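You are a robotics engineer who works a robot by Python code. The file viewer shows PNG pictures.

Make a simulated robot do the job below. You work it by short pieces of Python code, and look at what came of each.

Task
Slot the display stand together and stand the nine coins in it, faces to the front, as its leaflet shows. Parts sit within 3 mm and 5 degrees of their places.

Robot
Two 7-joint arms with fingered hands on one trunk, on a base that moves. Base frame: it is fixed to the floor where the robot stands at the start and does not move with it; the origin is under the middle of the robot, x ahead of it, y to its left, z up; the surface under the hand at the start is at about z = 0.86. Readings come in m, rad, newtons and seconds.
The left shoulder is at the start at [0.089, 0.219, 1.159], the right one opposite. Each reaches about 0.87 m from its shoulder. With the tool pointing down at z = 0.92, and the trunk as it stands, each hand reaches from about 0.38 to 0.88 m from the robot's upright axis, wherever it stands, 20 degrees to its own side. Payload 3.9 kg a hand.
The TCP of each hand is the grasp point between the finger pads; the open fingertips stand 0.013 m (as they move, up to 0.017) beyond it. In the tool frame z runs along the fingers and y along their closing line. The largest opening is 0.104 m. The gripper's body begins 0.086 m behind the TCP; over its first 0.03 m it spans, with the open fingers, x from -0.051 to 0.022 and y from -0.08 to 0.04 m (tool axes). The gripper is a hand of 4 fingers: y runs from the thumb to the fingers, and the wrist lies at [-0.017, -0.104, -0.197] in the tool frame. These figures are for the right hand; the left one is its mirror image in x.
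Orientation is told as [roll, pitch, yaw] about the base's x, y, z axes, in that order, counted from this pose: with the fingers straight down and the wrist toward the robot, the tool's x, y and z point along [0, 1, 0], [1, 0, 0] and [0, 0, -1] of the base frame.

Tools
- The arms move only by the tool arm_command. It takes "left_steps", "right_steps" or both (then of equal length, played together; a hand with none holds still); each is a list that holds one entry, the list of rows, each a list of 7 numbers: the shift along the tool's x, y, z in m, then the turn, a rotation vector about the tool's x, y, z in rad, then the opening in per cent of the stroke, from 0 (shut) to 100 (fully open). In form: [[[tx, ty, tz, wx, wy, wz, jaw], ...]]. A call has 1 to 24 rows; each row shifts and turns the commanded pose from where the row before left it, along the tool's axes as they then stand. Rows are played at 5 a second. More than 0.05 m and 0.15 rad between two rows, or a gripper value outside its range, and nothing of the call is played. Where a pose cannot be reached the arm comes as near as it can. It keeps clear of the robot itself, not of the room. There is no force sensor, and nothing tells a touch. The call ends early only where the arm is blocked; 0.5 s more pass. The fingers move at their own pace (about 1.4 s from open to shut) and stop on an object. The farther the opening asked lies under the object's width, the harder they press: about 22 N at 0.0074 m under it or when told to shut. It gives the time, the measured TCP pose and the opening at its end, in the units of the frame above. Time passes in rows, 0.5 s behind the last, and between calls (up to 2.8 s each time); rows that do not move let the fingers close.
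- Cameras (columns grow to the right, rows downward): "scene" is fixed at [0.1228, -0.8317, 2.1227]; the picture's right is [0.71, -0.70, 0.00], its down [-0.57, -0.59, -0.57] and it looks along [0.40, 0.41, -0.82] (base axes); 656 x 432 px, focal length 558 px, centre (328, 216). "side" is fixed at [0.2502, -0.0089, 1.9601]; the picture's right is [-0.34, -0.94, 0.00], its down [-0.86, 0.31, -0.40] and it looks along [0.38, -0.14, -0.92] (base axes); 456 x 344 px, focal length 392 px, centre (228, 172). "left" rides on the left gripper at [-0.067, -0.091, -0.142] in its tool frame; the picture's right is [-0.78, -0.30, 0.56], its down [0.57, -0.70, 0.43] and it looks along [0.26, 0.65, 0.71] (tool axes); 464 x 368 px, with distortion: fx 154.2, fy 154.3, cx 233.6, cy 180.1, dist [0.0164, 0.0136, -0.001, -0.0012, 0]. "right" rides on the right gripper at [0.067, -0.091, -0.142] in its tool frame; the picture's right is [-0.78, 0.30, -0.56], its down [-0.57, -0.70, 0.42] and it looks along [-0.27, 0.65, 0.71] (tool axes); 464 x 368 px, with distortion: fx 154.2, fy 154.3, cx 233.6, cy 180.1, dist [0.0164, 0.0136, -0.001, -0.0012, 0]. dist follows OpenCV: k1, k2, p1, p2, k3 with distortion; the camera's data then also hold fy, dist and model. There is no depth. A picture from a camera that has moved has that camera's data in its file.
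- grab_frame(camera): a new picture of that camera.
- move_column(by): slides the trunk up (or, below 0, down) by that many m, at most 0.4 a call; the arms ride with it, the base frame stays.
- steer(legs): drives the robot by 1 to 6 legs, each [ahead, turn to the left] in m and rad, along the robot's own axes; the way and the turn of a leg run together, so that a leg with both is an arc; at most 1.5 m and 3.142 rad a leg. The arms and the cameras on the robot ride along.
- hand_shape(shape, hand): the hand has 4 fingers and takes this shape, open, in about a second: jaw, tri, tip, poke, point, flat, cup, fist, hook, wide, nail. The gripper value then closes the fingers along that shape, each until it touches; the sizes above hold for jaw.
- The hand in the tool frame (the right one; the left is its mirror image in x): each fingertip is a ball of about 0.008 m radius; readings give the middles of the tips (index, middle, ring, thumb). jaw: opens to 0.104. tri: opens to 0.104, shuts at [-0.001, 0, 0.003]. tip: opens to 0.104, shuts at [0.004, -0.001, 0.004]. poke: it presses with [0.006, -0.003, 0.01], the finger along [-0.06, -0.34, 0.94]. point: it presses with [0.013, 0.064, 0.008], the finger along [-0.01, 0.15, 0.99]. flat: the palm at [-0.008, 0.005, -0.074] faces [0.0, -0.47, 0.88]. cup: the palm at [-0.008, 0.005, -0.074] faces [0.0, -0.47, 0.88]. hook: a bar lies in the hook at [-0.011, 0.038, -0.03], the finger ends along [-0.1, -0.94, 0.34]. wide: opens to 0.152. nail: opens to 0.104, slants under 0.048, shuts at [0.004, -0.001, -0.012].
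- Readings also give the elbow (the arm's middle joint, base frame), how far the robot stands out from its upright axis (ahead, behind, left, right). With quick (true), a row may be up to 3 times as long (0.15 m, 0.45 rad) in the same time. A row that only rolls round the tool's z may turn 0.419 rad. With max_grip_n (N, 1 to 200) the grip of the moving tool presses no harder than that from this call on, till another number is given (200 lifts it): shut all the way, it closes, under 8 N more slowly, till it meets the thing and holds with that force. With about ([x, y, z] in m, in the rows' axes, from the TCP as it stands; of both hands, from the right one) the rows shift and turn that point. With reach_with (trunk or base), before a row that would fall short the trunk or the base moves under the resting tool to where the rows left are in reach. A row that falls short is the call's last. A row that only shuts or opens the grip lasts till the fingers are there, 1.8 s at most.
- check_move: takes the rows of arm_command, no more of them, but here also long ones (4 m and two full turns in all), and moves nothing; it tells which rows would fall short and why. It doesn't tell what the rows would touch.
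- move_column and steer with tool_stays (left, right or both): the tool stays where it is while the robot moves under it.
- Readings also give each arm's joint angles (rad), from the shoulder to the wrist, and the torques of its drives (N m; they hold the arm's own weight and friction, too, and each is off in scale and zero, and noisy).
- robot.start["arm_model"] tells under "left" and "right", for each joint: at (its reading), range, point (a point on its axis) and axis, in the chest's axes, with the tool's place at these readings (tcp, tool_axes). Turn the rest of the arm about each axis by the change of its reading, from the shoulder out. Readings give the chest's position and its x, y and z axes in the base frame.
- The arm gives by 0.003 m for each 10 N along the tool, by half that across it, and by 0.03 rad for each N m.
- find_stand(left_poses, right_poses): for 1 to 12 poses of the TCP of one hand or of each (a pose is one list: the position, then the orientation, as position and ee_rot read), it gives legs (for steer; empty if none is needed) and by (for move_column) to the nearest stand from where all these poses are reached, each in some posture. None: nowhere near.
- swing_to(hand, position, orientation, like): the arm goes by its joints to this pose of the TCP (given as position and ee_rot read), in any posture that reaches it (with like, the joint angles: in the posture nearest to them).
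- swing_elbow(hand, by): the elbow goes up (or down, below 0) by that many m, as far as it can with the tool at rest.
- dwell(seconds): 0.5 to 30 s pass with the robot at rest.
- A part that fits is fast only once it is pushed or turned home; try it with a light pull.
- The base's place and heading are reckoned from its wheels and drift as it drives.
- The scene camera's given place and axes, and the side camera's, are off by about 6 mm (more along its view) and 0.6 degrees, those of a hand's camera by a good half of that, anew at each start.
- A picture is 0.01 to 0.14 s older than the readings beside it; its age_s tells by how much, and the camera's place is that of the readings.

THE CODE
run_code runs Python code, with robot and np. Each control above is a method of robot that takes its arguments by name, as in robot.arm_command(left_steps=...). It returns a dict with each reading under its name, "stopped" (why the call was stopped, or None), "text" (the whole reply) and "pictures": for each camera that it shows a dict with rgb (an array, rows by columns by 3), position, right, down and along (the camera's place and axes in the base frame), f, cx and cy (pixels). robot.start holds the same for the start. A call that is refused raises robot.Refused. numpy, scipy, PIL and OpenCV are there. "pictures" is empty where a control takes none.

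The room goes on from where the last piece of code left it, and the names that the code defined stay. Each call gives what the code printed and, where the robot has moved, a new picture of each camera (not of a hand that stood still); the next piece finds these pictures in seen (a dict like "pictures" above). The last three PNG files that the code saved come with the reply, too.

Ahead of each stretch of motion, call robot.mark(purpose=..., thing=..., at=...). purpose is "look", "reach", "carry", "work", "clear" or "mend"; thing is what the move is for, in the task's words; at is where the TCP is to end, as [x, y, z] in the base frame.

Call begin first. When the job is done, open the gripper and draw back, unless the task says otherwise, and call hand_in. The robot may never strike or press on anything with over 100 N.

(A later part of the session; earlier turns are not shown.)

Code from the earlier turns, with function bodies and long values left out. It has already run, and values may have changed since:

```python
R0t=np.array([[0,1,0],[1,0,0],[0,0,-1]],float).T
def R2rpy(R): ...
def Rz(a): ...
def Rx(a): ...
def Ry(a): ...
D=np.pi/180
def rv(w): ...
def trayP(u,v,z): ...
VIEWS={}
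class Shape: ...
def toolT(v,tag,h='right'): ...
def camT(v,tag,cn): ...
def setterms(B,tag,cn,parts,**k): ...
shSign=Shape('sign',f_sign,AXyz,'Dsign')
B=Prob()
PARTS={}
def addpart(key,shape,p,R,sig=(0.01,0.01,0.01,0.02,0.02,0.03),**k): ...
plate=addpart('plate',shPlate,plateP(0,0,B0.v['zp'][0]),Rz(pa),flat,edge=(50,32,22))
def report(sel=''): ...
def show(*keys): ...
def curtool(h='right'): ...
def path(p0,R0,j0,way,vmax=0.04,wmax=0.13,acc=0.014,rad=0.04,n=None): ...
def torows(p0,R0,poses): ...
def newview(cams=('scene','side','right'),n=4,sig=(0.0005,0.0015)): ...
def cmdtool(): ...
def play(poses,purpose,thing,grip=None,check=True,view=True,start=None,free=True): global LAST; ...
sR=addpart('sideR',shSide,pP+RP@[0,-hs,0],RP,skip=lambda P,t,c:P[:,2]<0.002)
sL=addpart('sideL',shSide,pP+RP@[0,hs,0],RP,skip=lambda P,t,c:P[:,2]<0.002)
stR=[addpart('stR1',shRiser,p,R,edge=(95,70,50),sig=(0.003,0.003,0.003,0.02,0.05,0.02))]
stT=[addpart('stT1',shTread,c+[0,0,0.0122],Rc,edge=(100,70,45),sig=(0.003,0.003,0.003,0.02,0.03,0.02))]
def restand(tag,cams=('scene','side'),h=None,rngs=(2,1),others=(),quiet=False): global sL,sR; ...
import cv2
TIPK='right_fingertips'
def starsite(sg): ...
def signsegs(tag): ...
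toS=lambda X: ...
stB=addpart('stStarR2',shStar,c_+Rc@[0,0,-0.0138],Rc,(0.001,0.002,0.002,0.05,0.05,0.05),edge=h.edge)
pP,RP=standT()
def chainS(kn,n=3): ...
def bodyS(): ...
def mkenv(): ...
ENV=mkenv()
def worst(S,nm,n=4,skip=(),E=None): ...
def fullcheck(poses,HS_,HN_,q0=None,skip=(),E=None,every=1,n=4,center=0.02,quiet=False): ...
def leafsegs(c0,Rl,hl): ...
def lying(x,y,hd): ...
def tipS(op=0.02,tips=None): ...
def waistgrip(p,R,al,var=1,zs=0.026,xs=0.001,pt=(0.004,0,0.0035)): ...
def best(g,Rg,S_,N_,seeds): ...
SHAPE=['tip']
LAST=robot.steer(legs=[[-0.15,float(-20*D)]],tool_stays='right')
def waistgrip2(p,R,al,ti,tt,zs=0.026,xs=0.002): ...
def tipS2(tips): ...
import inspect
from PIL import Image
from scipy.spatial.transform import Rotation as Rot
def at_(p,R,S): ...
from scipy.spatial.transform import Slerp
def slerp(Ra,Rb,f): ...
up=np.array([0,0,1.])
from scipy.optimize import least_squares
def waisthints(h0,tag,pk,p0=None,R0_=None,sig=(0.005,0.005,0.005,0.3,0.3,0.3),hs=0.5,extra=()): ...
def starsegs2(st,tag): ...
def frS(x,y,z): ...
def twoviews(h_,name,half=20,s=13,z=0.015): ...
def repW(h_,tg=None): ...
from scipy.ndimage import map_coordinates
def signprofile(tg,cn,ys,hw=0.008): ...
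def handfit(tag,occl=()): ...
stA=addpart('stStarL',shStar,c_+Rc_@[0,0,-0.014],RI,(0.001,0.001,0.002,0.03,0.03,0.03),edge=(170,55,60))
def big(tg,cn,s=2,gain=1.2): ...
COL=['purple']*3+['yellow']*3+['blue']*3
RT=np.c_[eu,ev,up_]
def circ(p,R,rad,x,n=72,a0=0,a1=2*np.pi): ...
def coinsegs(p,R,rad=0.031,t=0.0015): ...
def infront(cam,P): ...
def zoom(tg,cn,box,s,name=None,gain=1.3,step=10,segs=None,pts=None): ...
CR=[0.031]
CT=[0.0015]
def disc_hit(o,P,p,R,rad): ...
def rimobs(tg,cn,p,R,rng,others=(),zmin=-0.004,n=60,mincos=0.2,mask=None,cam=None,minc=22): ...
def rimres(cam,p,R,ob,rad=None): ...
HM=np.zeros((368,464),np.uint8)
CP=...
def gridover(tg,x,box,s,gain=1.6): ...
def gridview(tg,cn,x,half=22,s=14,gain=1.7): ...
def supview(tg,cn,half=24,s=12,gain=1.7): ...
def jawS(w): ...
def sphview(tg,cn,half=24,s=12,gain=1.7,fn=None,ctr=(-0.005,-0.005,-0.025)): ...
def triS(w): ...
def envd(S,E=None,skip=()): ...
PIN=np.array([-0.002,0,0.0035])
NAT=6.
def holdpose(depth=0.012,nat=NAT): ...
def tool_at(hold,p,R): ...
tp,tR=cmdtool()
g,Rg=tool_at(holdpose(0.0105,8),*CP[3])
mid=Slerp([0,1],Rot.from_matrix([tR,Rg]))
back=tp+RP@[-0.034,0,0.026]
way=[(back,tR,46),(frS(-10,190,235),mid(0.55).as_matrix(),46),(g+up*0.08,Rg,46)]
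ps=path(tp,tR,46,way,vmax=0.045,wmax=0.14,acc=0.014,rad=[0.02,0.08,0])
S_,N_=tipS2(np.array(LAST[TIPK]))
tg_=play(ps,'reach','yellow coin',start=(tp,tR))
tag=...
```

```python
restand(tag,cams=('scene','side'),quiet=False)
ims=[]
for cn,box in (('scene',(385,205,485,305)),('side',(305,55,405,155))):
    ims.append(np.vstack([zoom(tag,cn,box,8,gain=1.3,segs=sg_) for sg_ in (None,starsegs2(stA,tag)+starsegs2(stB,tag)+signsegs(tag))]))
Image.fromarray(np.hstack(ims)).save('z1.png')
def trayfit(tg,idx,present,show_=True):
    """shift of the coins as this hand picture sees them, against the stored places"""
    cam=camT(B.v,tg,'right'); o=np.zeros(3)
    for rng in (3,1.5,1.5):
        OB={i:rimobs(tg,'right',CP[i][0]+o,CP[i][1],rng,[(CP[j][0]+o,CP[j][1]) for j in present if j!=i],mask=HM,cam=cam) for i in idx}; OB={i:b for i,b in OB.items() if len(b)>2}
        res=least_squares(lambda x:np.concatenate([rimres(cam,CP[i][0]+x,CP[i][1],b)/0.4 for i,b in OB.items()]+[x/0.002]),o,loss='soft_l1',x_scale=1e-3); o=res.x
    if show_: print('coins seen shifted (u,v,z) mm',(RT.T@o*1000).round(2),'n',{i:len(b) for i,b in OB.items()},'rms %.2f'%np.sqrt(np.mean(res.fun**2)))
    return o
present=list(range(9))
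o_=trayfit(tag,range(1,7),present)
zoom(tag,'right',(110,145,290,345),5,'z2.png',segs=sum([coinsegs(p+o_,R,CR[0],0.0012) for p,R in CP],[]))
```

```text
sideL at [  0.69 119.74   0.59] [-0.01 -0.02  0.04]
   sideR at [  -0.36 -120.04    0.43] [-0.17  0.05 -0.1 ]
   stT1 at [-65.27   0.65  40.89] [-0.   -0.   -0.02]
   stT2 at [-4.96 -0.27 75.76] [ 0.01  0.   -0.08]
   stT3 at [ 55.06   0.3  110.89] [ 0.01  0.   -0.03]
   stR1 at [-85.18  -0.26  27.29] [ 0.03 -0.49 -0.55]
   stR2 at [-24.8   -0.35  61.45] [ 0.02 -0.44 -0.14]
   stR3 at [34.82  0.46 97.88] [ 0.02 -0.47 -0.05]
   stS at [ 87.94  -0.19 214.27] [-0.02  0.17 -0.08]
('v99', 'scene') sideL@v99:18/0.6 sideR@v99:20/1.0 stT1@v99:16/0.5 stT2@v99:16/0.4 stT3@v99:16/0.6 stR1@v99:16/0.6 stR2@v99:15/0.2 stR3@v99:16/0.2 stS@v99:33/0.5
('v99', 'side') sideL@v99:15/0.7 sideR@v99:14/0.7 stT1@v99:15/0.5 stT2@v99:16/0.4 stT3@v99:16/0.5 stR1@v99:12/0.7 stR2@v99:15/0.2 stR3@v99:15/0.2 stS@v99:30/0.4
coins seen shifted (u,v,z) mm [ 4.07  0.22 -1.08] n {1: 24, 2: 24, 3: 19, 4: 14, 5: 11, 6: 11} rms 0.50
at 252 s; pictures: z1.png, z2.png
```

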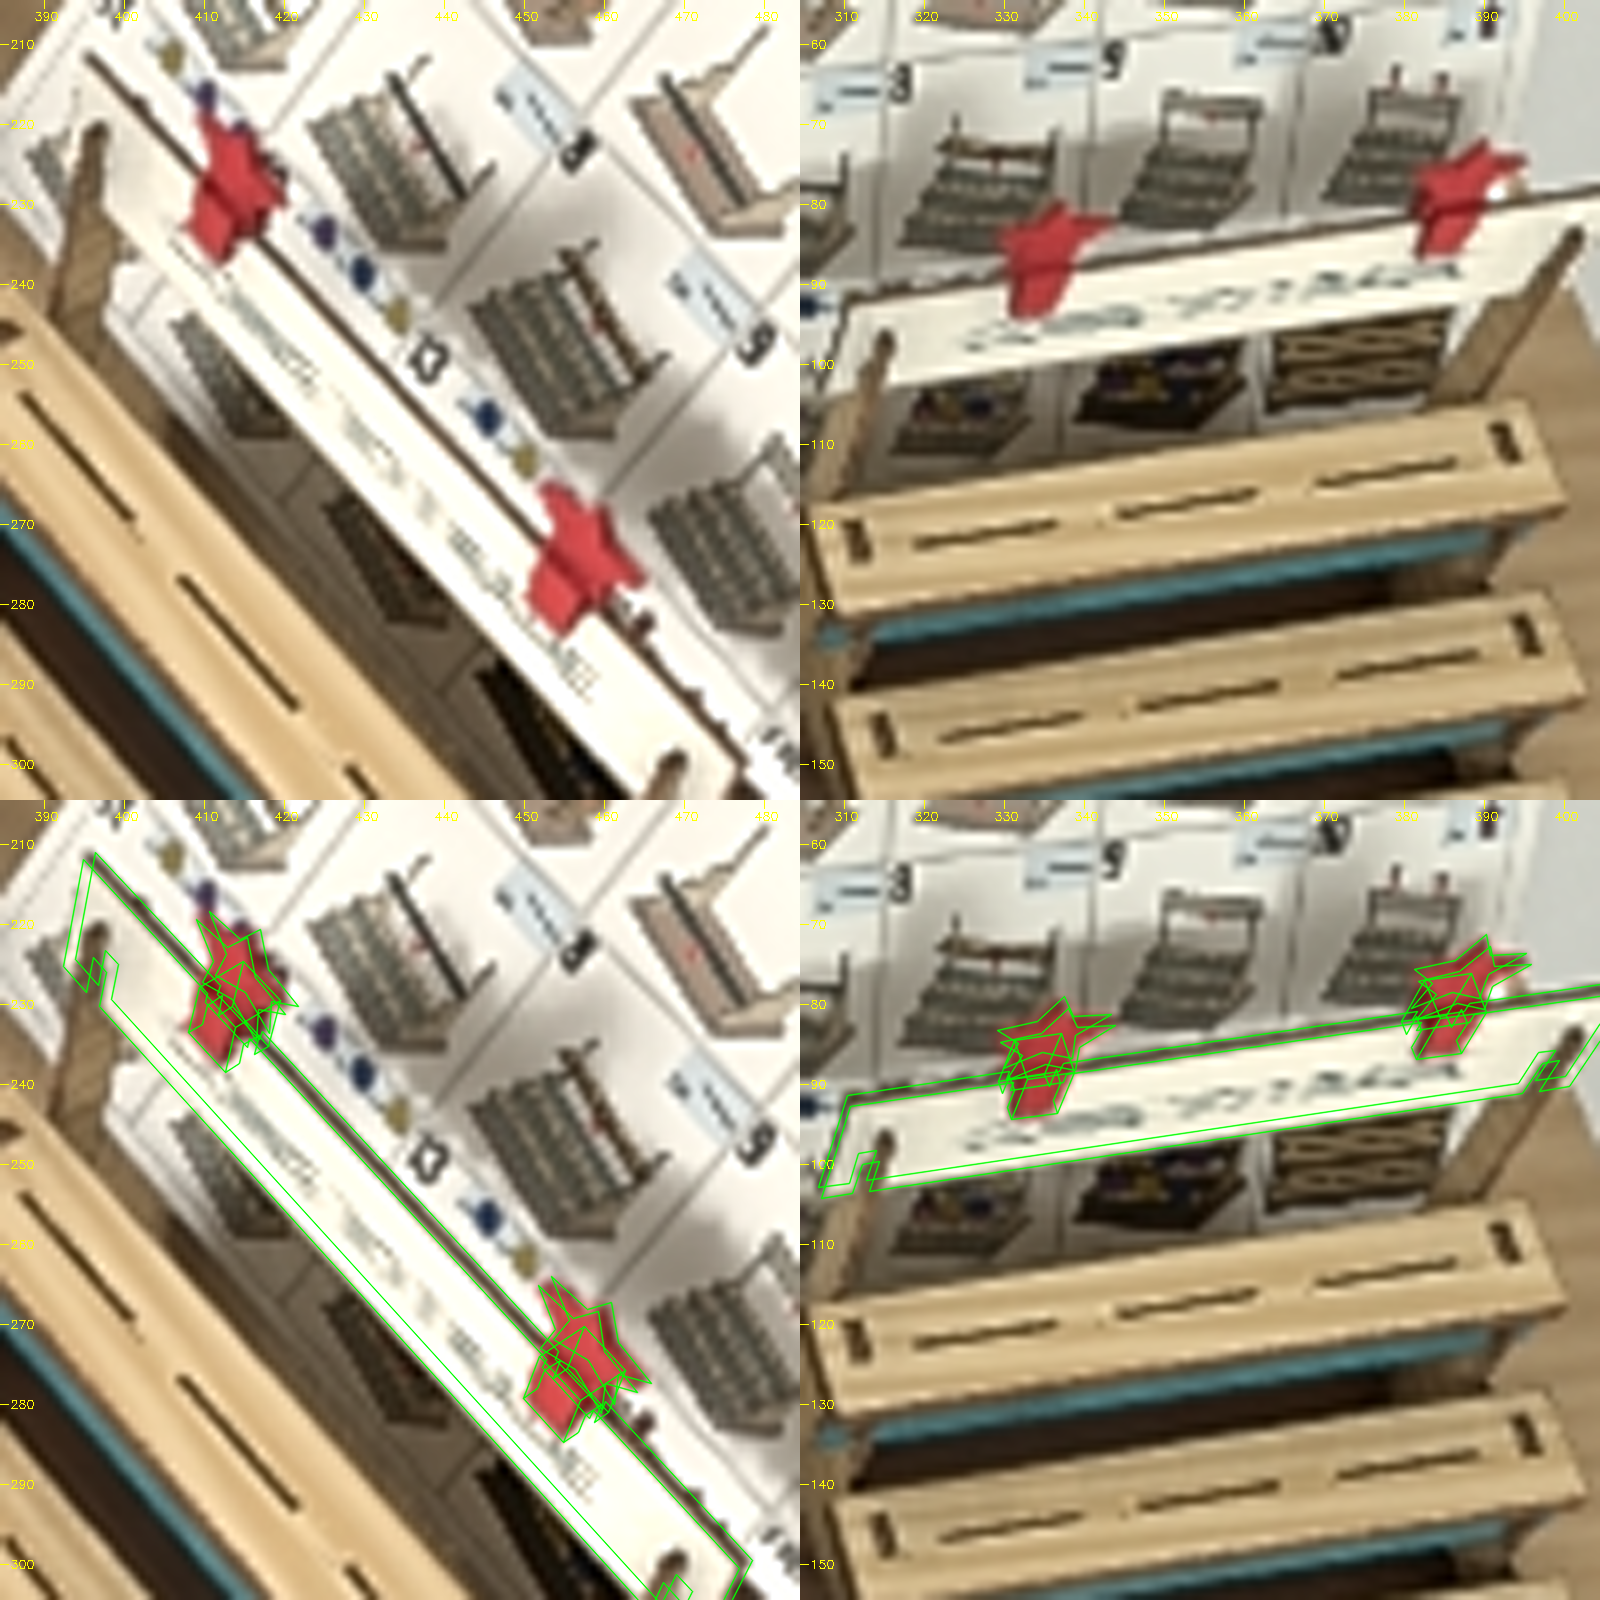

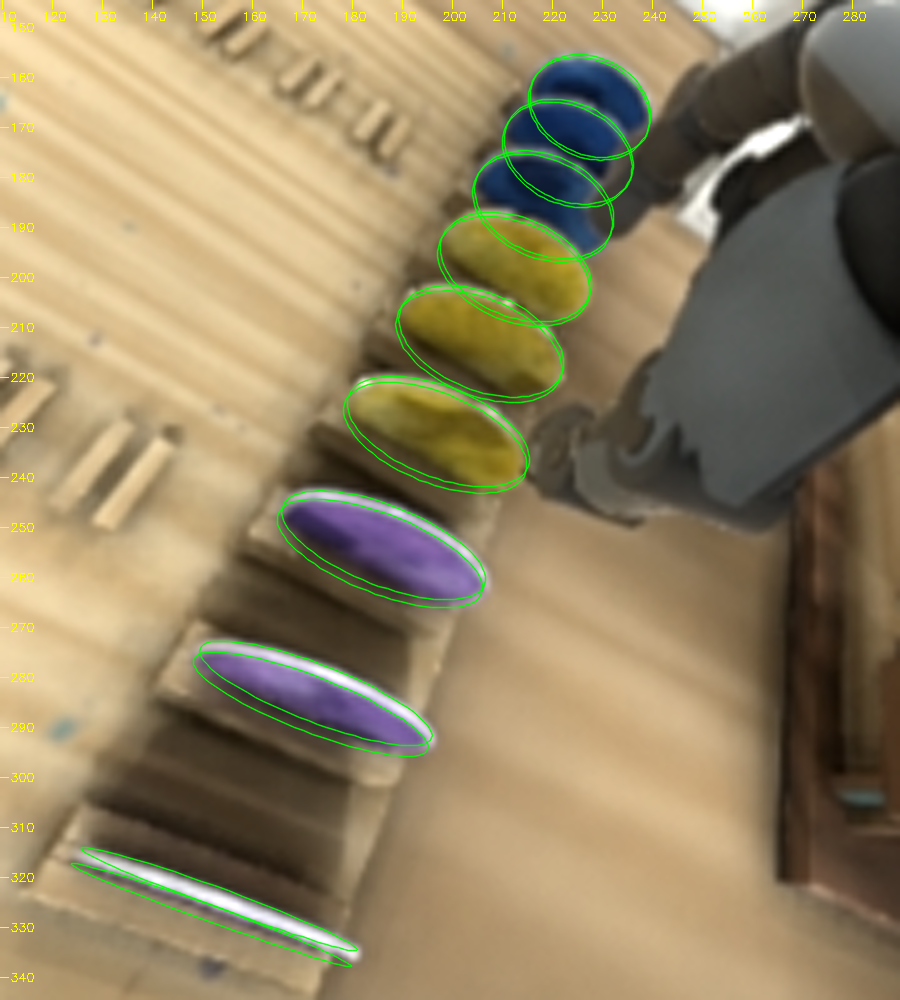

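```python
def lerp_rows(p0,R0_,j0,p1,R1,j1,fr,fj=None,fz=None):
    out=[]
    for k,f in enumerate(fr):
        q=p0+(p1-p0)*f
        if fz is not None: q[2]=p0[2]+(p1[2]-p0[2])*fz[k]
        out.append((q,slerp(R0_,R1,f),float(j0+(j1-j0)*(fj[k] if fj is not None else f))))
    return out
g,Rg=tool_at(holdpose(0.0105,8),CP[3][0]+o_,RT)
tp,tR=curtool()
ps=lerp_rows(tp,tR,100,g+up*0.022,Rg,8.7,[0.15,0.35,0.55,0.75,0.9,1,1],fj=[0.25,0.5,0.75,1,1,1,1],fz=[0.08,0.22,0.42,0.62,0.8,0.93,1])
tg_=play(ps,'reach','yellow coin')
if tg_: tag=tg_
o_=trayfit(tag,range(1,7),present)
def traycheck(i,o,g=None,Rg=None,w=None):
    tp,tR=curtool(); tips=np.array(LAST[TIPK]); p,R=CP[i]
    print('tips against the coin (u,v,z over its top) mm',[((RT.T@(tp+tR@tips[k]-p-o)-[0,0,CR[0]])*1000).round(1).tolist() for k in (0,1,3)])
traycheck(3,o_)
zoom(tag,'right',(150,150,290,290),7,'z2.png',segs=sum([coinsegs(CP[i][0]+o_,CP[i][1],CR[0],0.0012) for i in present],[]))
```

```text
t 254.5 stopped None pos [0.6565, -0.1895, 0.9423] rpy [ -0.1  -8.  -12.2] w 0.0124 
 q [0.548, 0.841, -0.812, 1.998, 0.213, -1.48, 1.337] elbow [0.3187, -0.4521, 1.0642] chest z 1.2233 
 tau [12.26, 4.18, 9.3, 5.54, -1.92, 0.13, -0.01] 
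 tips [[0.0075, 0.0143, 0.0041], [-0.0109, 0.0118, 0.0036], [-0.0296, -0.007, -0.0534], [-0.0007, -0.0145, 0.0033]]
["right joints allow a turn about the tool's z of: [1.571, -4.363]"]
v100 7 rows; off goal mm [-1.41  1.07 -0.77] deg [ 0.02  0.06 -0.03]
coins seen shifted (u,v,z) mm [ 2.8   0.25 -2.16] n {1: 23, 2: 19, 3: 8, 4: 7, 5: 5, 6: 10} rms 0.40
tips against the coin (u,v,z over its top) mm [[14.3, 9.7, 12.4], [11.6, -8.6, 12.6], [-14.4, 1.7, 9.2]]
at 254 s; pictures: scene, right, side, z2.png
```

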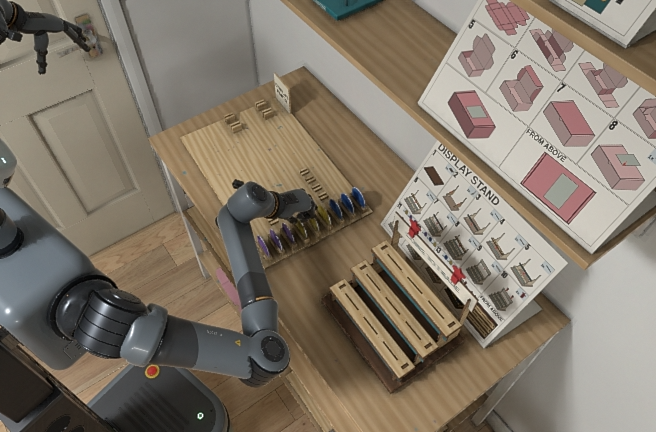

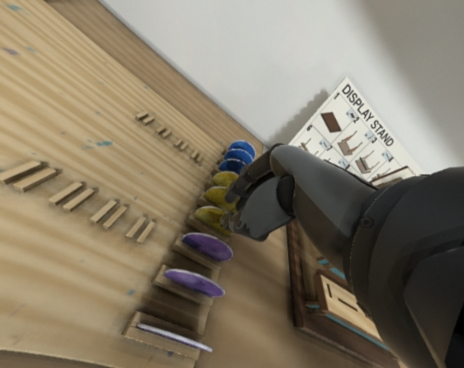

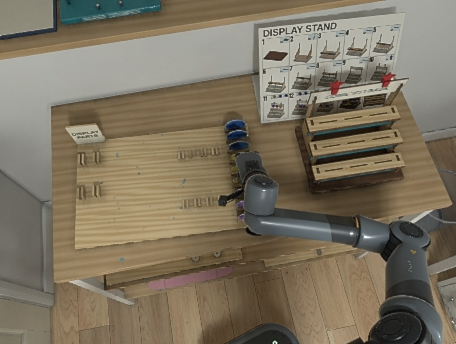

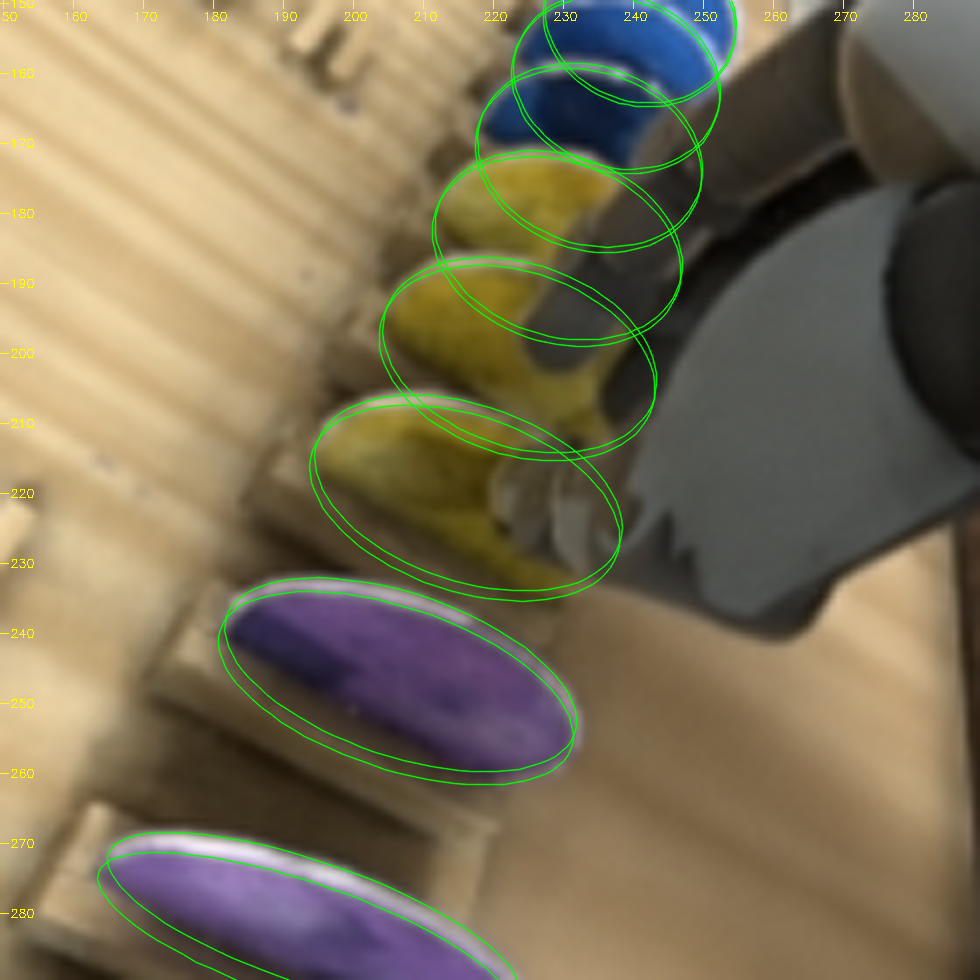

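```python
def shiftenv(o,idx):
    E=dict(ENV)
    for i in idx: E['coin%d'%i]=(CP[i][0]+o,CP[i][1],ENV['coin%d'%i][2])
    return E
g,Rg=tool_at(holdpose(0.0105,8),CP[3][0]+o_,RT)
tp,tR=curtool(); print((RT.T@(g-tp)*1000).round(1))
S_,N_=triS(0.011); print(worst(at_(g,Rg,S_),N_,5,skip=('coin3',),E=shiftenv(o_,present)))
ps=lerp_rows(tp,tR,8.7,g,Rg,8.7,[0.6,1,1,1],fz=[0.25,0.6,0.88,1])+[(g,Rg,8.7),(g,Rg,0.0)]
tg_=play(ps,'reach','yellow coin',grip=10)
if tg_: tag=tg_
o_=trayfit(tag,[1,2,4,5,6],present); traycheck(3,o_)
zoom(tag,'right',(160,150,290,280),8,'z2.png',segs=sum([coinsegs(CP[i][0]+o_,CP[i][1],CR[0],0.0012) for i in (2,3,4)],[]))
```

```text
[  0.   -0.3 -21.5]
middle-coin4 2; thumb-coin2 2; index-coin4 7; thumb-holders 12; index-holders 15
t 256.9 stopped None pos [0.6549, -0.1891, 0.9217] rpy [ -0.1  -8.  -12.2] w 0.0 
 q [0.524, 0.829, -0.833, 1.967, 0.175, -1.438, 1.353] elbow [0.3132, -0.4495, 1.06] chest z 1.2233 
 tau [12.23, 3.76, 9.52, 5.39, -1.95, 0.1, 0.05] 
 tips [[0.0068, 0.0053, 0.0039], [-0.0111, 0.0048, 0.0033], [-0.03, -0.007, -0.059], [0.0003, -0.0083, 0.0022]]
["right joints allow a turn about the tool's z of: [0.873, -4.189]"]
v101 6 rows; off goal mm [0.87 0.17 3.48] deg [-0.01  0.11  0.13]
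coins seen shifted (u,v,z) mm [4.06 0.47 0.64] n {1: 23, 2: 10, 4: 4, 5: 4, 6: 10} rms 0.47
tips against the coin (u,v,z over its top) mm [[5.2, 8.5, -10.3], [4.6, -9.4, -9.7], [-8.5, 2.0, -10.5]]
at 257 s; pictures: scene, right, side, z2.png
```

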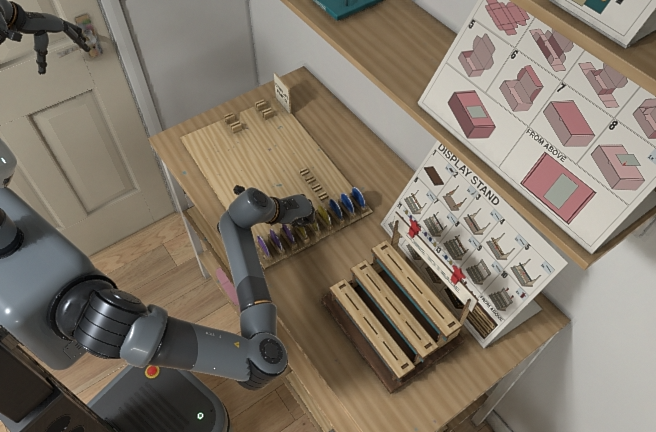

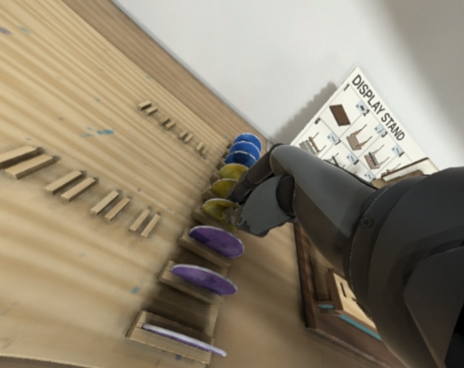

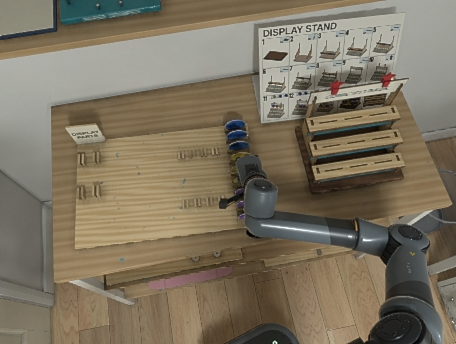

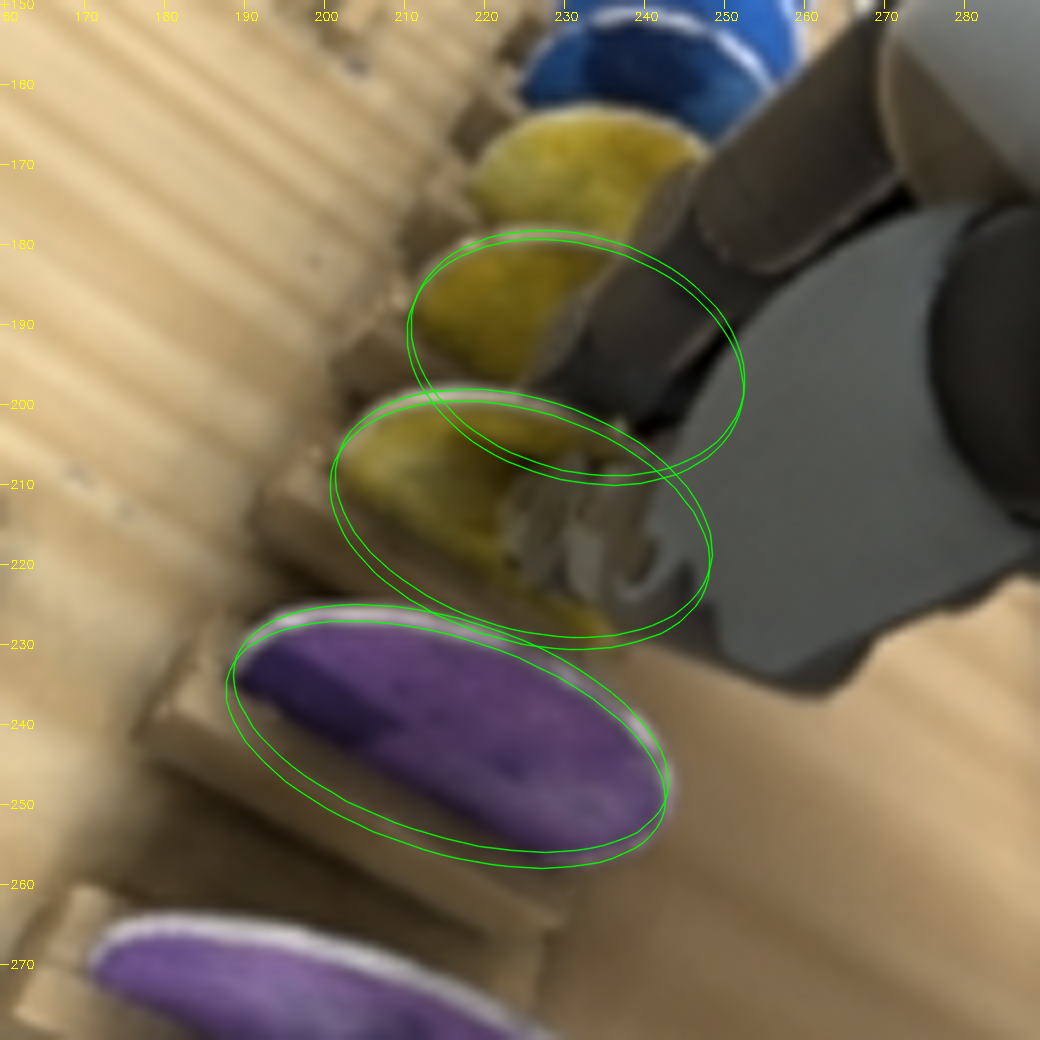

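```python
def slotpose(k,j):
    p,R=stT[k].local(B.v); d_=B.v['Dtread']; R=Rz(np.arctan2(R[1,0],R[0,0])); return p+R@[d_[6],j*d_[9],0],R
def coin_at(k,j,phi,hb,dx=0,dy=0):
    """coin leaning phi to the front, the middle of its lowest rim point hb over the shelf; inside the slot it turns about the slot's mouth"""
    p,R=slotpose(k,j); Rc=R@Ry(-phi*D); z_=Rc[:,2]
    low=p+R@[dx,dy,hb] if hb>=0 else p+R@[dx,dy,hb/2]+z_*(hb/2)/np.cos(phi*D)
    return low+z_*CR[0],Rc
def coinS(hold):
    p,R=hold; a=np.linspace(0,2*np.pi,24,endpoint=False); return np.c_[p+(CR[0]-0.0015)*np.c_[0*a,np.sin(a),np.cos(a)]@R.T,np.full(24,0.0015)]
def heldS(hold,w=0.0):
    S_,N_=triS(w); return np.vstack([S_,coinS(hold)]),list(N_)+['COIN']*24
def carry_coin(i,hold,k,j,phi,hb=0.006,dx=-0.002):
    tp,tR=cmdtool(); g,Rg=tool_at(hold,*coin_at(k,j,phi,hb,dx)); gs=toS(g)*1000; ts=toS(tp)*1000; mid=Slerp([0,1],Rot.from_matrix([tR,Rg]))
    zc=gs[2]+20; way=[(tp+up*0.065,tR,0),(frS(min(gs[0]-18,max(ts[0],gs[0]-40)),190,zc),mid(0.85).as_matrix(),0),(frS(gs[0]-10,gs[1]+32,gs[2]+14),Rg,0),(g,Rg,0)]
    pre=[(tp+up*0.007,tR,0)]
    return pre+path(*pre[-1],way,vmax=0.048,acc=0.016,rad=[0.03,0.06,0.022,0]),(tp,tR)
hold=holdpose(0.010,6); present.remove(3)
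ps,st_=carry_coin(3,hold,2,-1,14); print(len(ps))
ENV.pop('coin3')
q_=fullcheck(ps,*heldS(hold),skip=('holders',))
```

```text
15
0 e 0.000 m 0.54 [ 0.54  0.84 -0.83  1.98  0.19 -1.45  1.36] COIN-tray 4; middle-coin4 7; COIN-table 11; index-coin4 11
1 e 0.000 m 0.52 [ 0.56  0.86 -0.83  2.    0.21 -1.46  1.36] COIN-tray 14; middle-coin4 14; index-coin4 17; thumb-coin2 19
2 e 0.000 m 0.48 [ 0.6   0.89 -0.82  2.03  0.27 -1.51  1.36] COIN-coin4 29; middle-coin4 32; index-coin4 32; thumb-coin2 35
3 e 0.000 m 0.42 [ 0.62  0.97 -0.79  2.09  0.34 -1.51  1.35] COIN-coin4 26
4 e 0.000 m 0.37 [ 0.58  1.1  -0.72  2.15  0.38 -1.44  1.34] 
5 e 0.000 m 0.33 [ 0.51  1.24 -0.64  2.18  0.43 -1.34  1.32] 
6 e 0.000 m 0.32 [ 0.42  1.37 -0.53  2.2   0.47 -1.22  1.31] 
7 e 0.000 m 0.33 [ 0.28  1.5  -0.4   2.19  0.52 -1.08  1.3 ] COIN-shelf2 38
8 e 0.000 m 0.36 [ 0.08  1.62 -0.25  2.15  0.57 -0.91  1.31] COIN-shelf2 27; COIN-side12 38
9 e 0.000 m 0.42 [-0.2   1.69 -0.02  2.09  0.61 -0.77  1.29] COIN-shelf2 24; COIN-riser2 37; middle-clipL 40
10 e 0.000 m 0.49 [-0.36  1.62  0.16  2.02  0.67 -0.71  1.14] COIN-shelf2 22; COIN-riser2 35
11 e 0.000 m 0.57 [-0.4   1.53  0.25  1.95  0.76 -0.67  0.94] COIN-shelf2 20; COIN-riser2 33; middle-sign 36
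12 e 0.000 m 0.65 [-0.4   1.48  0.28  1.86  0.85 -0.64  0.77] COIN-shelf2 18; middle-clipR 24; middle-starR 27; middle-sign 30
13 e 0.000 m 0.72 [-0.36  1.45  0.26  1.8   0.9  -0.63  0.67] COIN-shelf2 9; middle-clipR 16; middle-starR 21; middle-sign 22
14 e 0.000 m 0.74 [-0.33  1.42  0.25  1.77  0.93 -0.63  0.61] COIN-shelf2 5; middle-clipR 13; middle-starR 18; middle-sign 19
at 257 s; pictures: none, as the robot has not moved
```

```python
tg_=play(ps,'carry','yellow coin',start=st_)
if tg_: tag=tg_
def heldT(hold,tg=None):
    tp,tR=toolT(B.v,tg or tag); return tp+tR@hold[0],tR@hold[1]
def slotsegs(k):
    d_=B.v['Dtread']; out=[]
    for j in (-1,0,1):
        p,R=slotpose(k,j); out.append([p+R@[sx*d_[8]/2,sy*d_[7]/2,0] for sx,sy in ((-1,-1),(-1,1),(1,1),(1,-1),(-1,-1))])
    return out
a_=zoom(tag,'right',(170,175,260,265),10,gain=1.3); b_=zoom(tag,'right',(170,175,260,265),10,gain=1.3,segs=coinsegs(*heldT(hold),CR[0],0.0012)+slotsegs(2))
Image.fromarray(np.hstack([a_,b_])).save('z1.png')
```

```text
t 260.4 stopped None pos [0.6675, -0.6079, 1.0507] rpy [ -0.2 -19.9  -9.5] w 0.0 
 q [-0.283, 1.382, 0.251, 1.763, 0.932, -0.67, 0.564] elbow [0.1516, -0.5696, 1.1732] chest z 1.2228 
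 tau [7.13, 9.5, 11.81, 1.81, -1.5, 0.53, 0.1] 
 tips [[0.0068, 0.0053, 0.0039], [-0.0111, 0.0048, 0.0033], [-0.0301, -0.0044, -0.0647], [-0.0012, -0.008, 0.0021]]
["right joints allow a turn about the tool's z of: [2.793, -2.094]"]
v102 15 rows; off goal mm [ 3.1  -1.46  2.82] deg [0.02 0.15 0.27]
at 260 s; pictures: scene, right, side, z1.png
```

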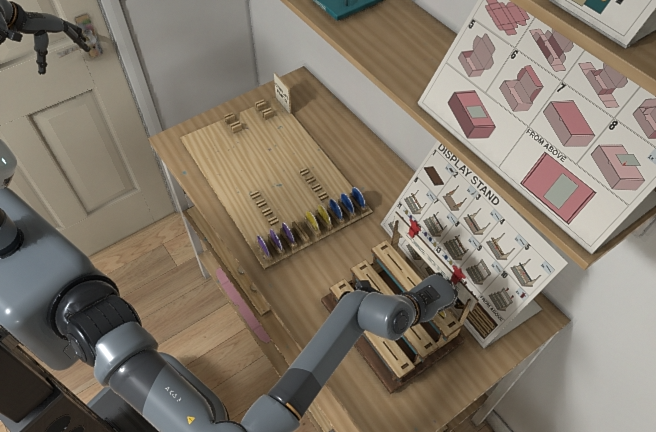

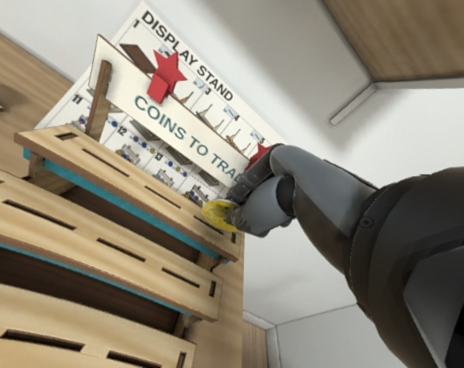

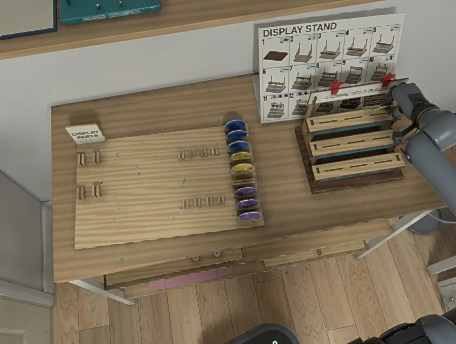

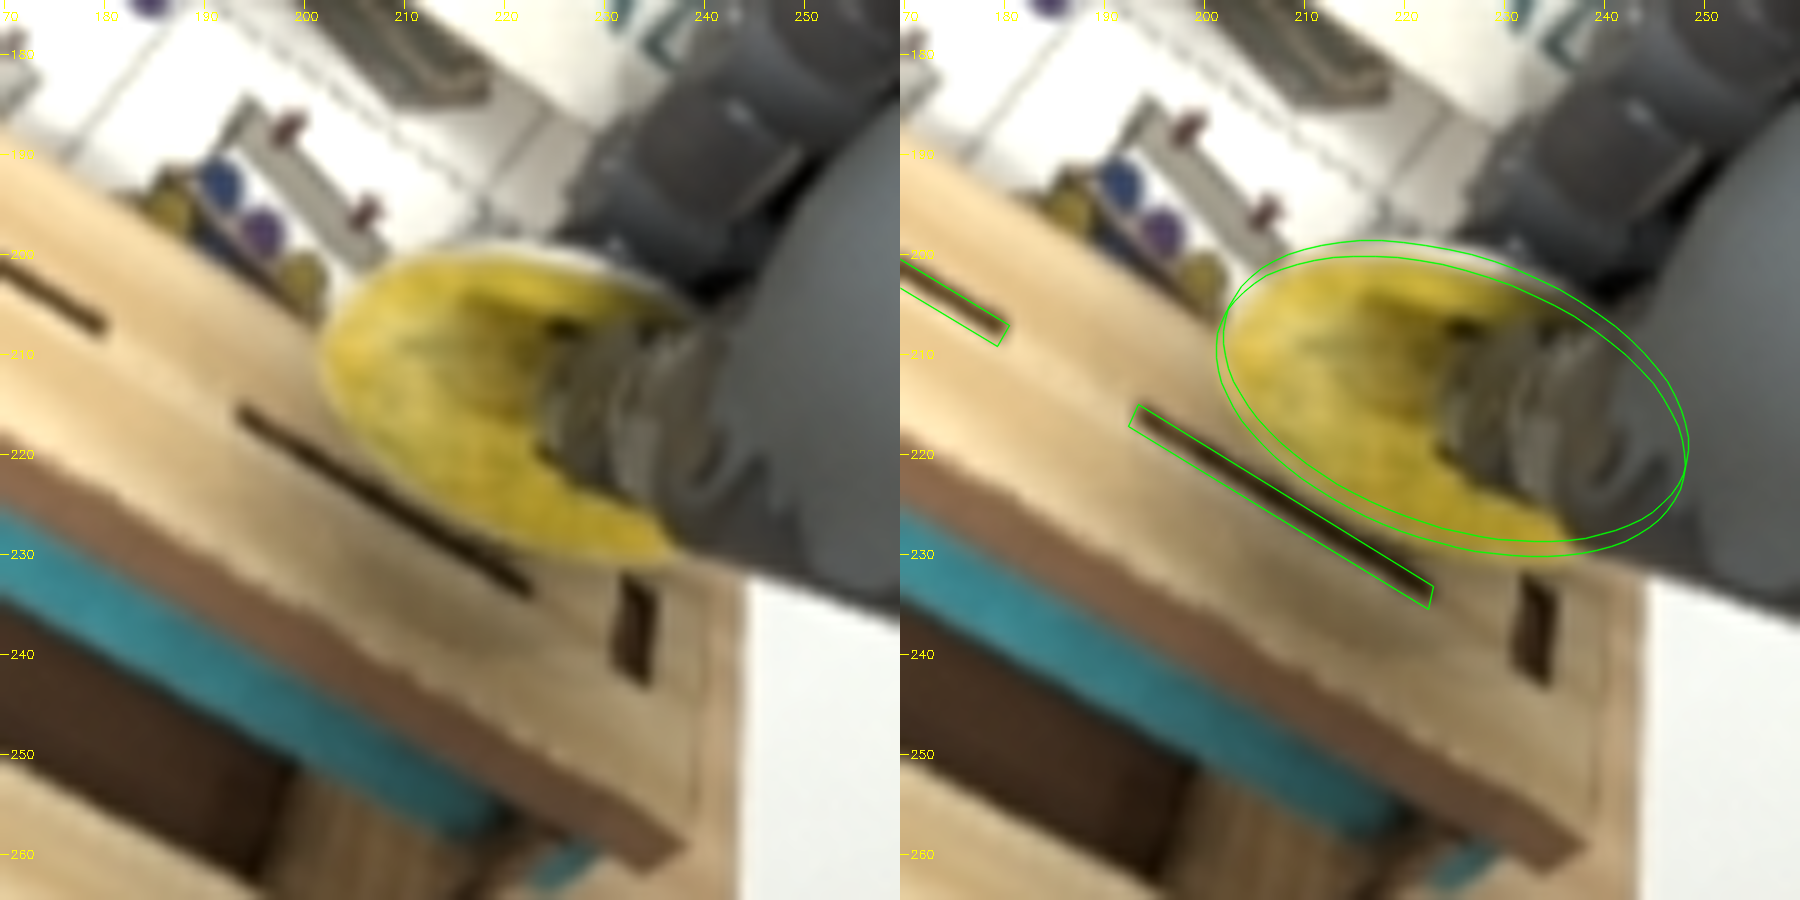

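```python
img=VIEWS[(tag,'right')].img.astype(float)
Y=img@[0.299,0.587,0.114]; Cb=img[...,2]-Y; Cr=img[...,0]-Y
from scipy.ndimage import shift as ndshift, gaussian_filter
for nm_,box,ch in (('star',(140,40,195,108),Cr),('text',(130,90,230,170),Cr),('teal',(60,160,170,230),Cr)):
    x0,y0,x1,y1=box; best=[]
    Yg=np.gradient(gaussian_filter(Y,0.8)); Ym=np.hypot(*Yg)[y0:y1,x0:x1]
    for dx in np.arange(-1.5,1.51,0.1):
        for dy in np.arange(-1,1.01,0.1):
            c2=ndshift(ch[y0-4:y1+4,x0-4:x1+4],(dy,dx),order=3); g_=np.gradient(c2); m_=np.abs(g_[0][4:-4,4:-4]*Yg[0][y0:y1,x0:x1]+g_[1][4:-4,4:-4]*Yg[1][y0:y1,x0:x1]).sum(); best.append((m_,dx,dy))
    print(nm_,np.round(max(best)[1:],2))
Image.fromarray(np.hstack([cv2.resize(np.clip(a_[190:245,185:245],0,255).astype(np.uint8),None,fx=10,fy=10,interpolation=cv2.INTER_CUBIC) for a_ in (Y,128-Cb*1.0,img[...,2]*1.3)])).save('z1.png')
```

```text
star [0.4 0.4]
text [0.  0.1]
teal [ 0.1 -0. ]
at 260 s; pictures: z1.png
```

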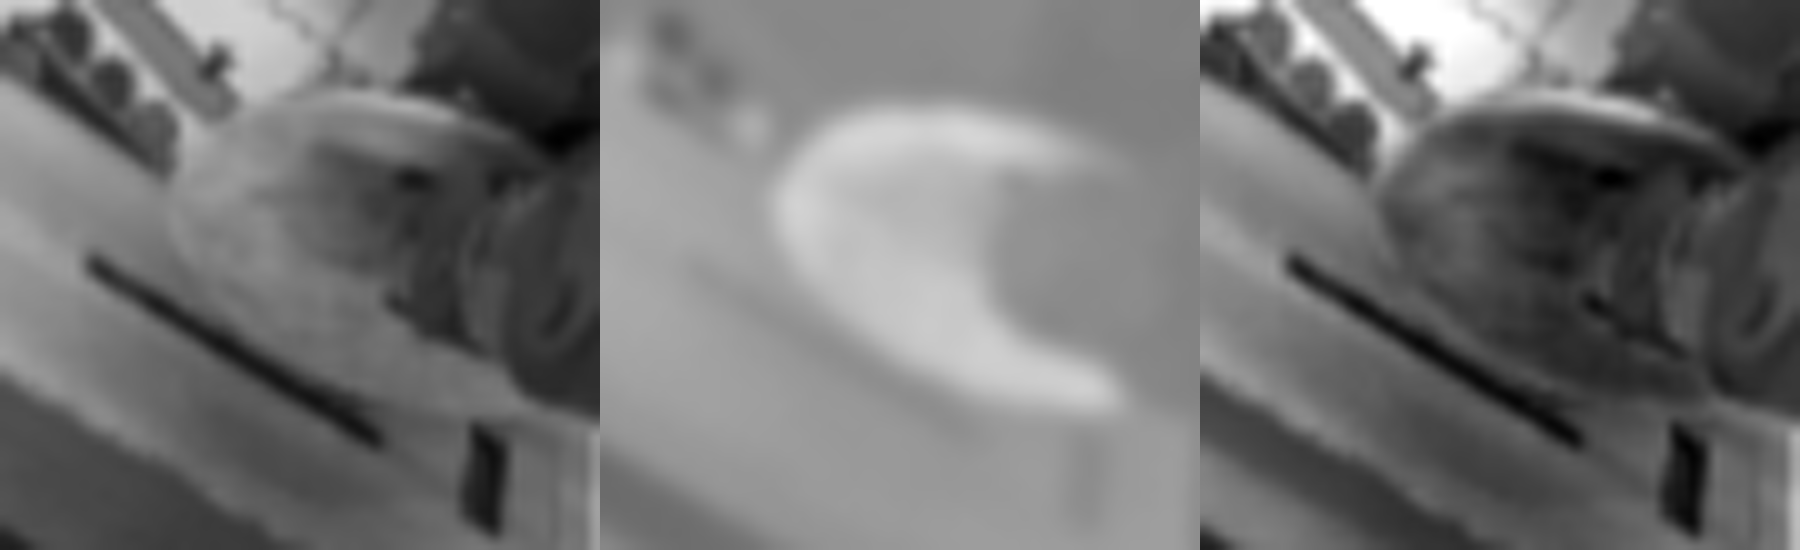

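```python
CT[0]=0.0012; COFF=np.zeros(2); CF=[CR[0]]
def chroma(tg,cn):
    img=VIEWS[(tg,cn)].img.astype(float); Y=img@[0.299,0.587,0.114]; return img[...,2]-Y,img[...,0]-Y
def faceobs(tg,cn,p,R,others=(),zmin=-1,n=72,mask=None,cam=None,minc=18,hw=3.25):
    cam=cam or camT(B.v,tg,cn); Cb,Cr=chroma(tg,cn); Hh,Ww=Cb.shape
    if (cam.t-p)@R[:,0]>0: return []
    a=np.linspace(-np.pi,np.pi,n,endpoint=False); Nn=np.c_[0*a,np.sin(a),np.cos(a)]@R.T; pf=p-R[:,0]*CT[0]; P=pf+CF[0]*Nn
    ok=infront(cam,P)&(P[:,2]-p[2]>zmin); c0=cam.proj(pf); out=[]; s_=np.arange(-hw,hw+.01,0.25)
    for po,Ro in others: ok&=~disc_hit(cam.t,P,po,Ro,CR[0]+0.004)
    for i in np.where(ok)[0]:
        uv=cam.proj(P[i]); tn=cam.proj(P[i]+np.cross(R[:,0],Nn[i])*0.0005)-uv; tn/=np.linalg.norm(tn); nr=np.array([-tn[1],tn[0]]); nr*=np.sign(nr@(uv-c0))
        if not(5<uv[0]<Ww-6 and 5<uv[1]<Hh-6) or nr@(uv-c0)<4: continue
        if mask is not None and any(mask[int(q[1]+.5),int(q[0]+.5)] for q in (uv,uv-nr*hw)): continue
        u_=uv+COFF; pr=np.stack([map_coordinates(C_,[u_[1]+s_*nr[1],u_[0]+s_*nr[0]],order=1) for C_ in (Cb,Cr)],1); d_=pr[:3].mean(0)-pr[-3:].mean(0)
        if np.linalg.norm(d_)<minc: continue
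        f=(pr-pr[-3:].mean(0))@d_/(d_@d_); cr=np.where((f[:-1]>=0.5)&(f[1:]<0.5))[0]
        if len(cr)!=1: continue
        j=cr[0]; out.append((a[i],uv+nr*(s_[j]+0.25*(f[j]-0.5)/(f[j]-f[j+1])),nr,np.linalg.norm(d_),0))
    return out
def faceres(cam,p,R,ob,rad=None): return rimres(cam,p-R[:,0]*CT[0],R,ob,rad or CF[0])
A=[];b_=[]
for tg,idx,pres in (('v88',[4,5,6],range(9)),('v87',[4,5,6],range(9)),('v60',[4,5,6],range(9)),('v59',[4,5,6],range(9)),('v99',[1,2,3],range(9)),('v100',[1,2],range(9)),('v101',[1,2],range(9)),('v89',[5,6],range(9))):
    cam=camT(B.v,tg,'right')
    for i in idx:
        o=trayfit(tg,[j for j in (i-1,i,i+1) if 0<=j<9],pres,False); p,R=CP[i][0]+o,CP[i][1]
        ob=faceobs(tg,'right',p,R,[(CP[j][0]+o,CP[j][1]) for j in pres if j!=i],zmin=0.003,mask=HM,cam=cam)
        if len(ob)<5: continue
        r0=faceres(cam,p,R,ob); dr=(faceres(cam,p,R,ob,CF[0]+0.001)-r0)
        print(tg,i,COL[i],len(ob),'mean px %.2f'%(-r0.mean()),'as radius mm %.2f'%(-(r0@dr)/(dr@dr)),'normal',np.mean([o_[2] for o_ in ob],0).round(1))
        A+=[np.r_[o_[2],d] for o_,d in zip(ob,dr)]; b_+=list(-r0)
A=np.array(A); b_=np.array(b_); res=least_squares(lambda x:(A@x-b_)/0.3,np.zeros(3),loss='soft_l1'); print('offset px, radius mm',res.x.round(2),np.sqrt(np.mean(res.fun**2))*0.3)
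```

```text
v88 4 yellow 28 mean px 0.11 as radius mm 0.02 normal [ 0.9 -0.2]
v88 5 yellow 31 mean px -0.44 as radius mm -0.48 normal [ 0.8 -0.1]
v88 6 blue 29 mean px -0.36 as radius mm -0.36 normal [ 0.7 -0.1]
v87 4 yellow 27 mean px 0.10 as radius mm 0.03 normal [ 0.9 -0.2]
v87 5 yellow 32 mean px -0.52 as radius mm -0.54 normal [ 0.8 -0.1]
v87 6 blue 29 mean px -0.36 as radius mm -0.35 normal [ 0.7 -0.1]
v60 4 yellow 32 mean px -0.29 as radius mm -0.44 normal [0.7 0.3]
v60 5 yellow 33 mean px -0.41 as radius mm -0.42 normal [0.7 0.2]
v60 6 blue 31 mean px -0.30 as radius mm -0.19 normal [0.7 0.1]
v59 4 yellow 32 mean px -0.18 as radius mm -0.44 normal [0.8 0.3]
v59 5 yellow 33 mean px -0.31 as radius mm -0.42 normal [0.8 0.2]
v59 6 blue 31 mean px -0.09 as radius mm -0.07 normal [0.7 0.2]
v99 1 purple 33 mean px 0.83 as radius mm 1.49 normal [ 0.4 -0.7]
v99 2 purple 33 mean px 0.50 as radius mm 1.00 normal [ 0.5 -0.6]
v99 3 yellow 27 mean px -0.16 as radius mm -0.50 normal [ 0.4 -0.7]
v100 1 purple 33 mean px 0.58 as radius mm 0.71 normal [ 0.4 -0.6]
v100 2 purple 31 mean px 0.47 as radius mm 0.71 normal [ 0.5 -0.5]
v101 1 purple 33 mean px 0.35 as radius mm 0.30 normal [ 0.4 -0.6]
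v101 2 purple 19 mean px 0.17 as radius mm 0.22 normal [ 0.4 -0.4]
v89 5 yellow 9 mean px 0.03 as radius mm 0.02 normal [0.7 0.7]
v89 6 blue 16 mean px -0.82 as radius mm -0.57 normal [0.8 0.4]
offset px, radius mm [ 0.22 -0.35 -0.26] 0.5947410559789192
at 260 s; pictures: none, as the robot has not moved
```

```python
CF[0]=CR[0]-0.0002
HMc=np.zeros((368,464),np.uint8); cv2.fillPoly(HMc,[np.array([(221,208),(228,204),(234,203),(238,198),(232,190),(240,172),(268,138),(300,145),(375,178),(464,160),(464,368),(385,368),(345,285),(295,228),(262,241),(240,234),(233,228),(221,222)],np.int32)],1)
class ToolCam:
    pass
def fithold(tg,hold,zmin=-1,show_=True,sig=(0.003,0.003,0.003,0.1,0.06)):
    cam=camT(B.v,tg,'right'); tp,tR=toolT(B.v,tg); tips=np.array(VIEWS[(tg,'right')].read[TIPK]); pm=((tips[0]+tips[1])/2+tips[3])/2; pm[1]=(pm[1]+PINY[0])/2
    p0,R0_=hold; x=np.zeros(5)
    def pose(x): R=R0_@rv(np.r_[0,x[3:]]); return p0+R0_@x[:3],R
    for rng in (2.5,1.5,1.5):
        p,R=pose(x); P_,R_=tp+tR@p,tR@R
        ro=rimobs(tg,'right',P_,R_,rng,zmin=zmin,n=90,mask=HMc,cam=cam,minc=15); fo=faceobs(tg,'right',P_,R_,zmin=zmin,mask=HMc,cam=cam,n=90)
        vis=np.array([(R_@[0,np.sin(o[0]),np.cos(o[0])])@(cam.t-P_)/np.linalg.norm(cam.t-P_) for o in fo]); wf=np.where(vis>0.25,1/1.2,1/0.5)
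        def fn(x):
            p,R=pose(x); P_,R_=tp+tR@p,tR@R
            return np.r_[rimres(cam,P_,R_,ro)/0.45 if ro else [],faceres(cam,P_,R_,fo)*wf,(pm-p)@R[:,0]/0.0005,x/np.array(sig)]
        res=least_squares(fn,x,loss='soft_l1',x_scale=[1e-3]*3+[0.02]*2); x=res.x
    p,R=pose(x); z_=np.array([0,0,-1.]); z_-=R[:,0]*(z_@R[:,0]); z_/=np.linalg.norm(z_); R=np.c_[R[:,0],np.cross(z_,R[:,0]),z_]
    cov=np.linalg.inv(res.jac.T@res.jac); L=(pm-p)@R
    if show_: print('hold',(p*1000).round(1),'pitch %.1f yaw %.1f'%(np.arcsin(R[2,0])/D,np.arcsin(R[0,0])/D),'depth %.1f side %.1f off %.1f'%((CR[0]-L[2])*1000,L[1]*1000,L[0]*1000),'n',len(ro),len(fo),'rms %.2f'%np.sqrt(np.mean(res.fun**2)),'sd',(np.sqrt(np.diag(cov))*[1e3,1e3,1e3,1/D,1/D]).round(1))
    fithold.obs=(ro,fo); return p,R
PINY=[-0.0012]
hold=fithold(tag,hold)
def f_coin(d): a=np.linspace(0,2*np.pi,20,endpoint=False); return [[(d[0]*np.cos(q),d[0]*np.sin(q)) for q in a]],(-d[1],d[1])
B.add('Dcoin',np.array([0.033,0.0015]),(1e-5,1e-5)); shCoin=Shape('coin',f_coin,shSign.ax,'Dcoin')
def coinpart(p,R,held):
    key='coin@'+tag
    while key in PARTS: key+='x'
    return addpart(key,shCoin,p,R,(1e-4,)*6,held=held)
PLACED={}
def standfit(tg,hold=None,rngs=(3,2,1)):
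    oc=([coinpart(*hold,True)] if hold is not None else [])+[v[2] for v in PLACED.values()]
    for rng in rngs:
        setterms(B,tg,'right',[sL,sR]+stT+stR,rng=rng,step=4,occl=oc+[stA,stA.clip,stB,stB.clip,plate])
        B.solve(free=['d_'+tg+'right'])
    show('d_'+tg+'right')
standfit(tag,hold); report(tag+'|')
def slotprofile(tg,k,j,y0=-0.022,y1=0.022,hold=None):
    """where the dark slit's middle lies across the slot's model (mm), and its width"""
    p,R=slotpose(k,j); cam=camT(B.v,tg,'right'); img=VIEWS[(tg,'right')].img.astype(float)@[0.299,0.587,0.114]; xs=np.linspace(-0.007,0.007,57); out=[]
    for y in np.linspace(y0,y1,23):
        P=p+np.c_[xs,np.full(57,y),0*xs]@R.T
        if hold is not None and disc_hit(cam.t,P[14:43],*heldT(hold,tg),CR[0]+0.001).any(): continue
        uv=cam.proj(P)
        if not((uv[:,0]>1)&(uv[:,0]<462)&(uv[:,1]>1)&(uv[:,1]<366)).all() or HMc[uv[:,1].astype(int),uv[:,0].astype(int)].any(): continue
        pr=map_coordinates(img,[uv[:,1],uv[:,0]],order=3); i0=14+np.argmin(pr[14:43]); lo=pr[i0]; e=[]
        for sd in (-1,1):
            seg=pr[i0::sd][:20]; lev=(lo+seg.max())/2; m=np.argmax(seg>lev)
            e.append(xs[i0]+sd*0.00025*(m-1+(lev-seg[m-1])/(seg[m]-seg[m-1])) if m>0 and seg.max()-lo>25 else np.nan)
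        out.append((y,(e[0]+e[1])/2,e[1]-e[0]))
    out=np.array(out).reshape(-1,3); out=out[np.isfinite(out[:,1])]
    return (np.median(out[:,1]),np.median(out[:,2]),len(out)) if len(out) else (np.nan,np.nan,0)
for j in (-1,0,1): print(j,np.array(slotprofile(tag,2,j,hold=hold))*[1000,1000,1])
def repC(hold,k,j,tg=None):
    P_,R_=heldT(hold,tg); p,R=slotpose(k,j); n_=R.T@R_[:,0]; z_=up-R_[:,0]*(R_[2,0]); z_/=np.linalg.norm(z_); low=R.T@(P_-z_*CR[0]-p)
    mouth=low+(R.T@z_)*(-low[2]/z_[2])
    print('lowest point in slot frame',(low*1000).round(2),'x at mouth %.2f lean %.1f yaw %.1f'%(mouth[0]*1000,np.arcsin(n_[2])/D,np.arctan2(n_[1],n_[0])/D)); return low
repC(hold,2,-1)
def viewC(hold,k,name='z1.png',box=(175,180,255,255),s=11,gain=1.3):
    a_=zoom(tag,'right',box,s,gain=gain); b_=zoom(tag,'right',box,s,gain=gain,segs=coinsegs(*heldT(hold),CR[0],CT[0])+slotsegs(k),pts=[o[1] for ob in fithold.obs for o in ob])
    Image.fromarray(np.hstack([a_,b_])).save(name)
viewC(hold,2)
```

```text
hold [-2.4 -3.5 21.6] pitch 7.0 yaw 0.4 depth 12.7 side 0.7 off -0.2 n 9 50 rms 0.32 sd [0.5 0.3 0.8 0.4 0.7]
d_v102right [-0.48 -0.46  0.16  4.09  5.07 -4.42] sd [0.04 0.04 0.05 0.4  0.33 0.13]
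('v102', 'right') sideL@v99:49/1.5 sideR@v99:21/0.9 stT1@v99:56/0.8 stT2@v99:79/1.3 stT3@v99:38/0.9 stR2@v99:41/0.4 stR3@v99:43/1.7 stS@v99:52/2.1
-1 [ 0.0104  4.3366 23.    ]
0 [-0.0461  3.6221 23.    ]
1 [ 0.1243  3.7901 23.    ]
lowest point in slot frame [-3.23 -2.31 10.11] x at mouth -0.97 lean 12.6 yaw 0.8
at 260 s; pictures: z1.png
```

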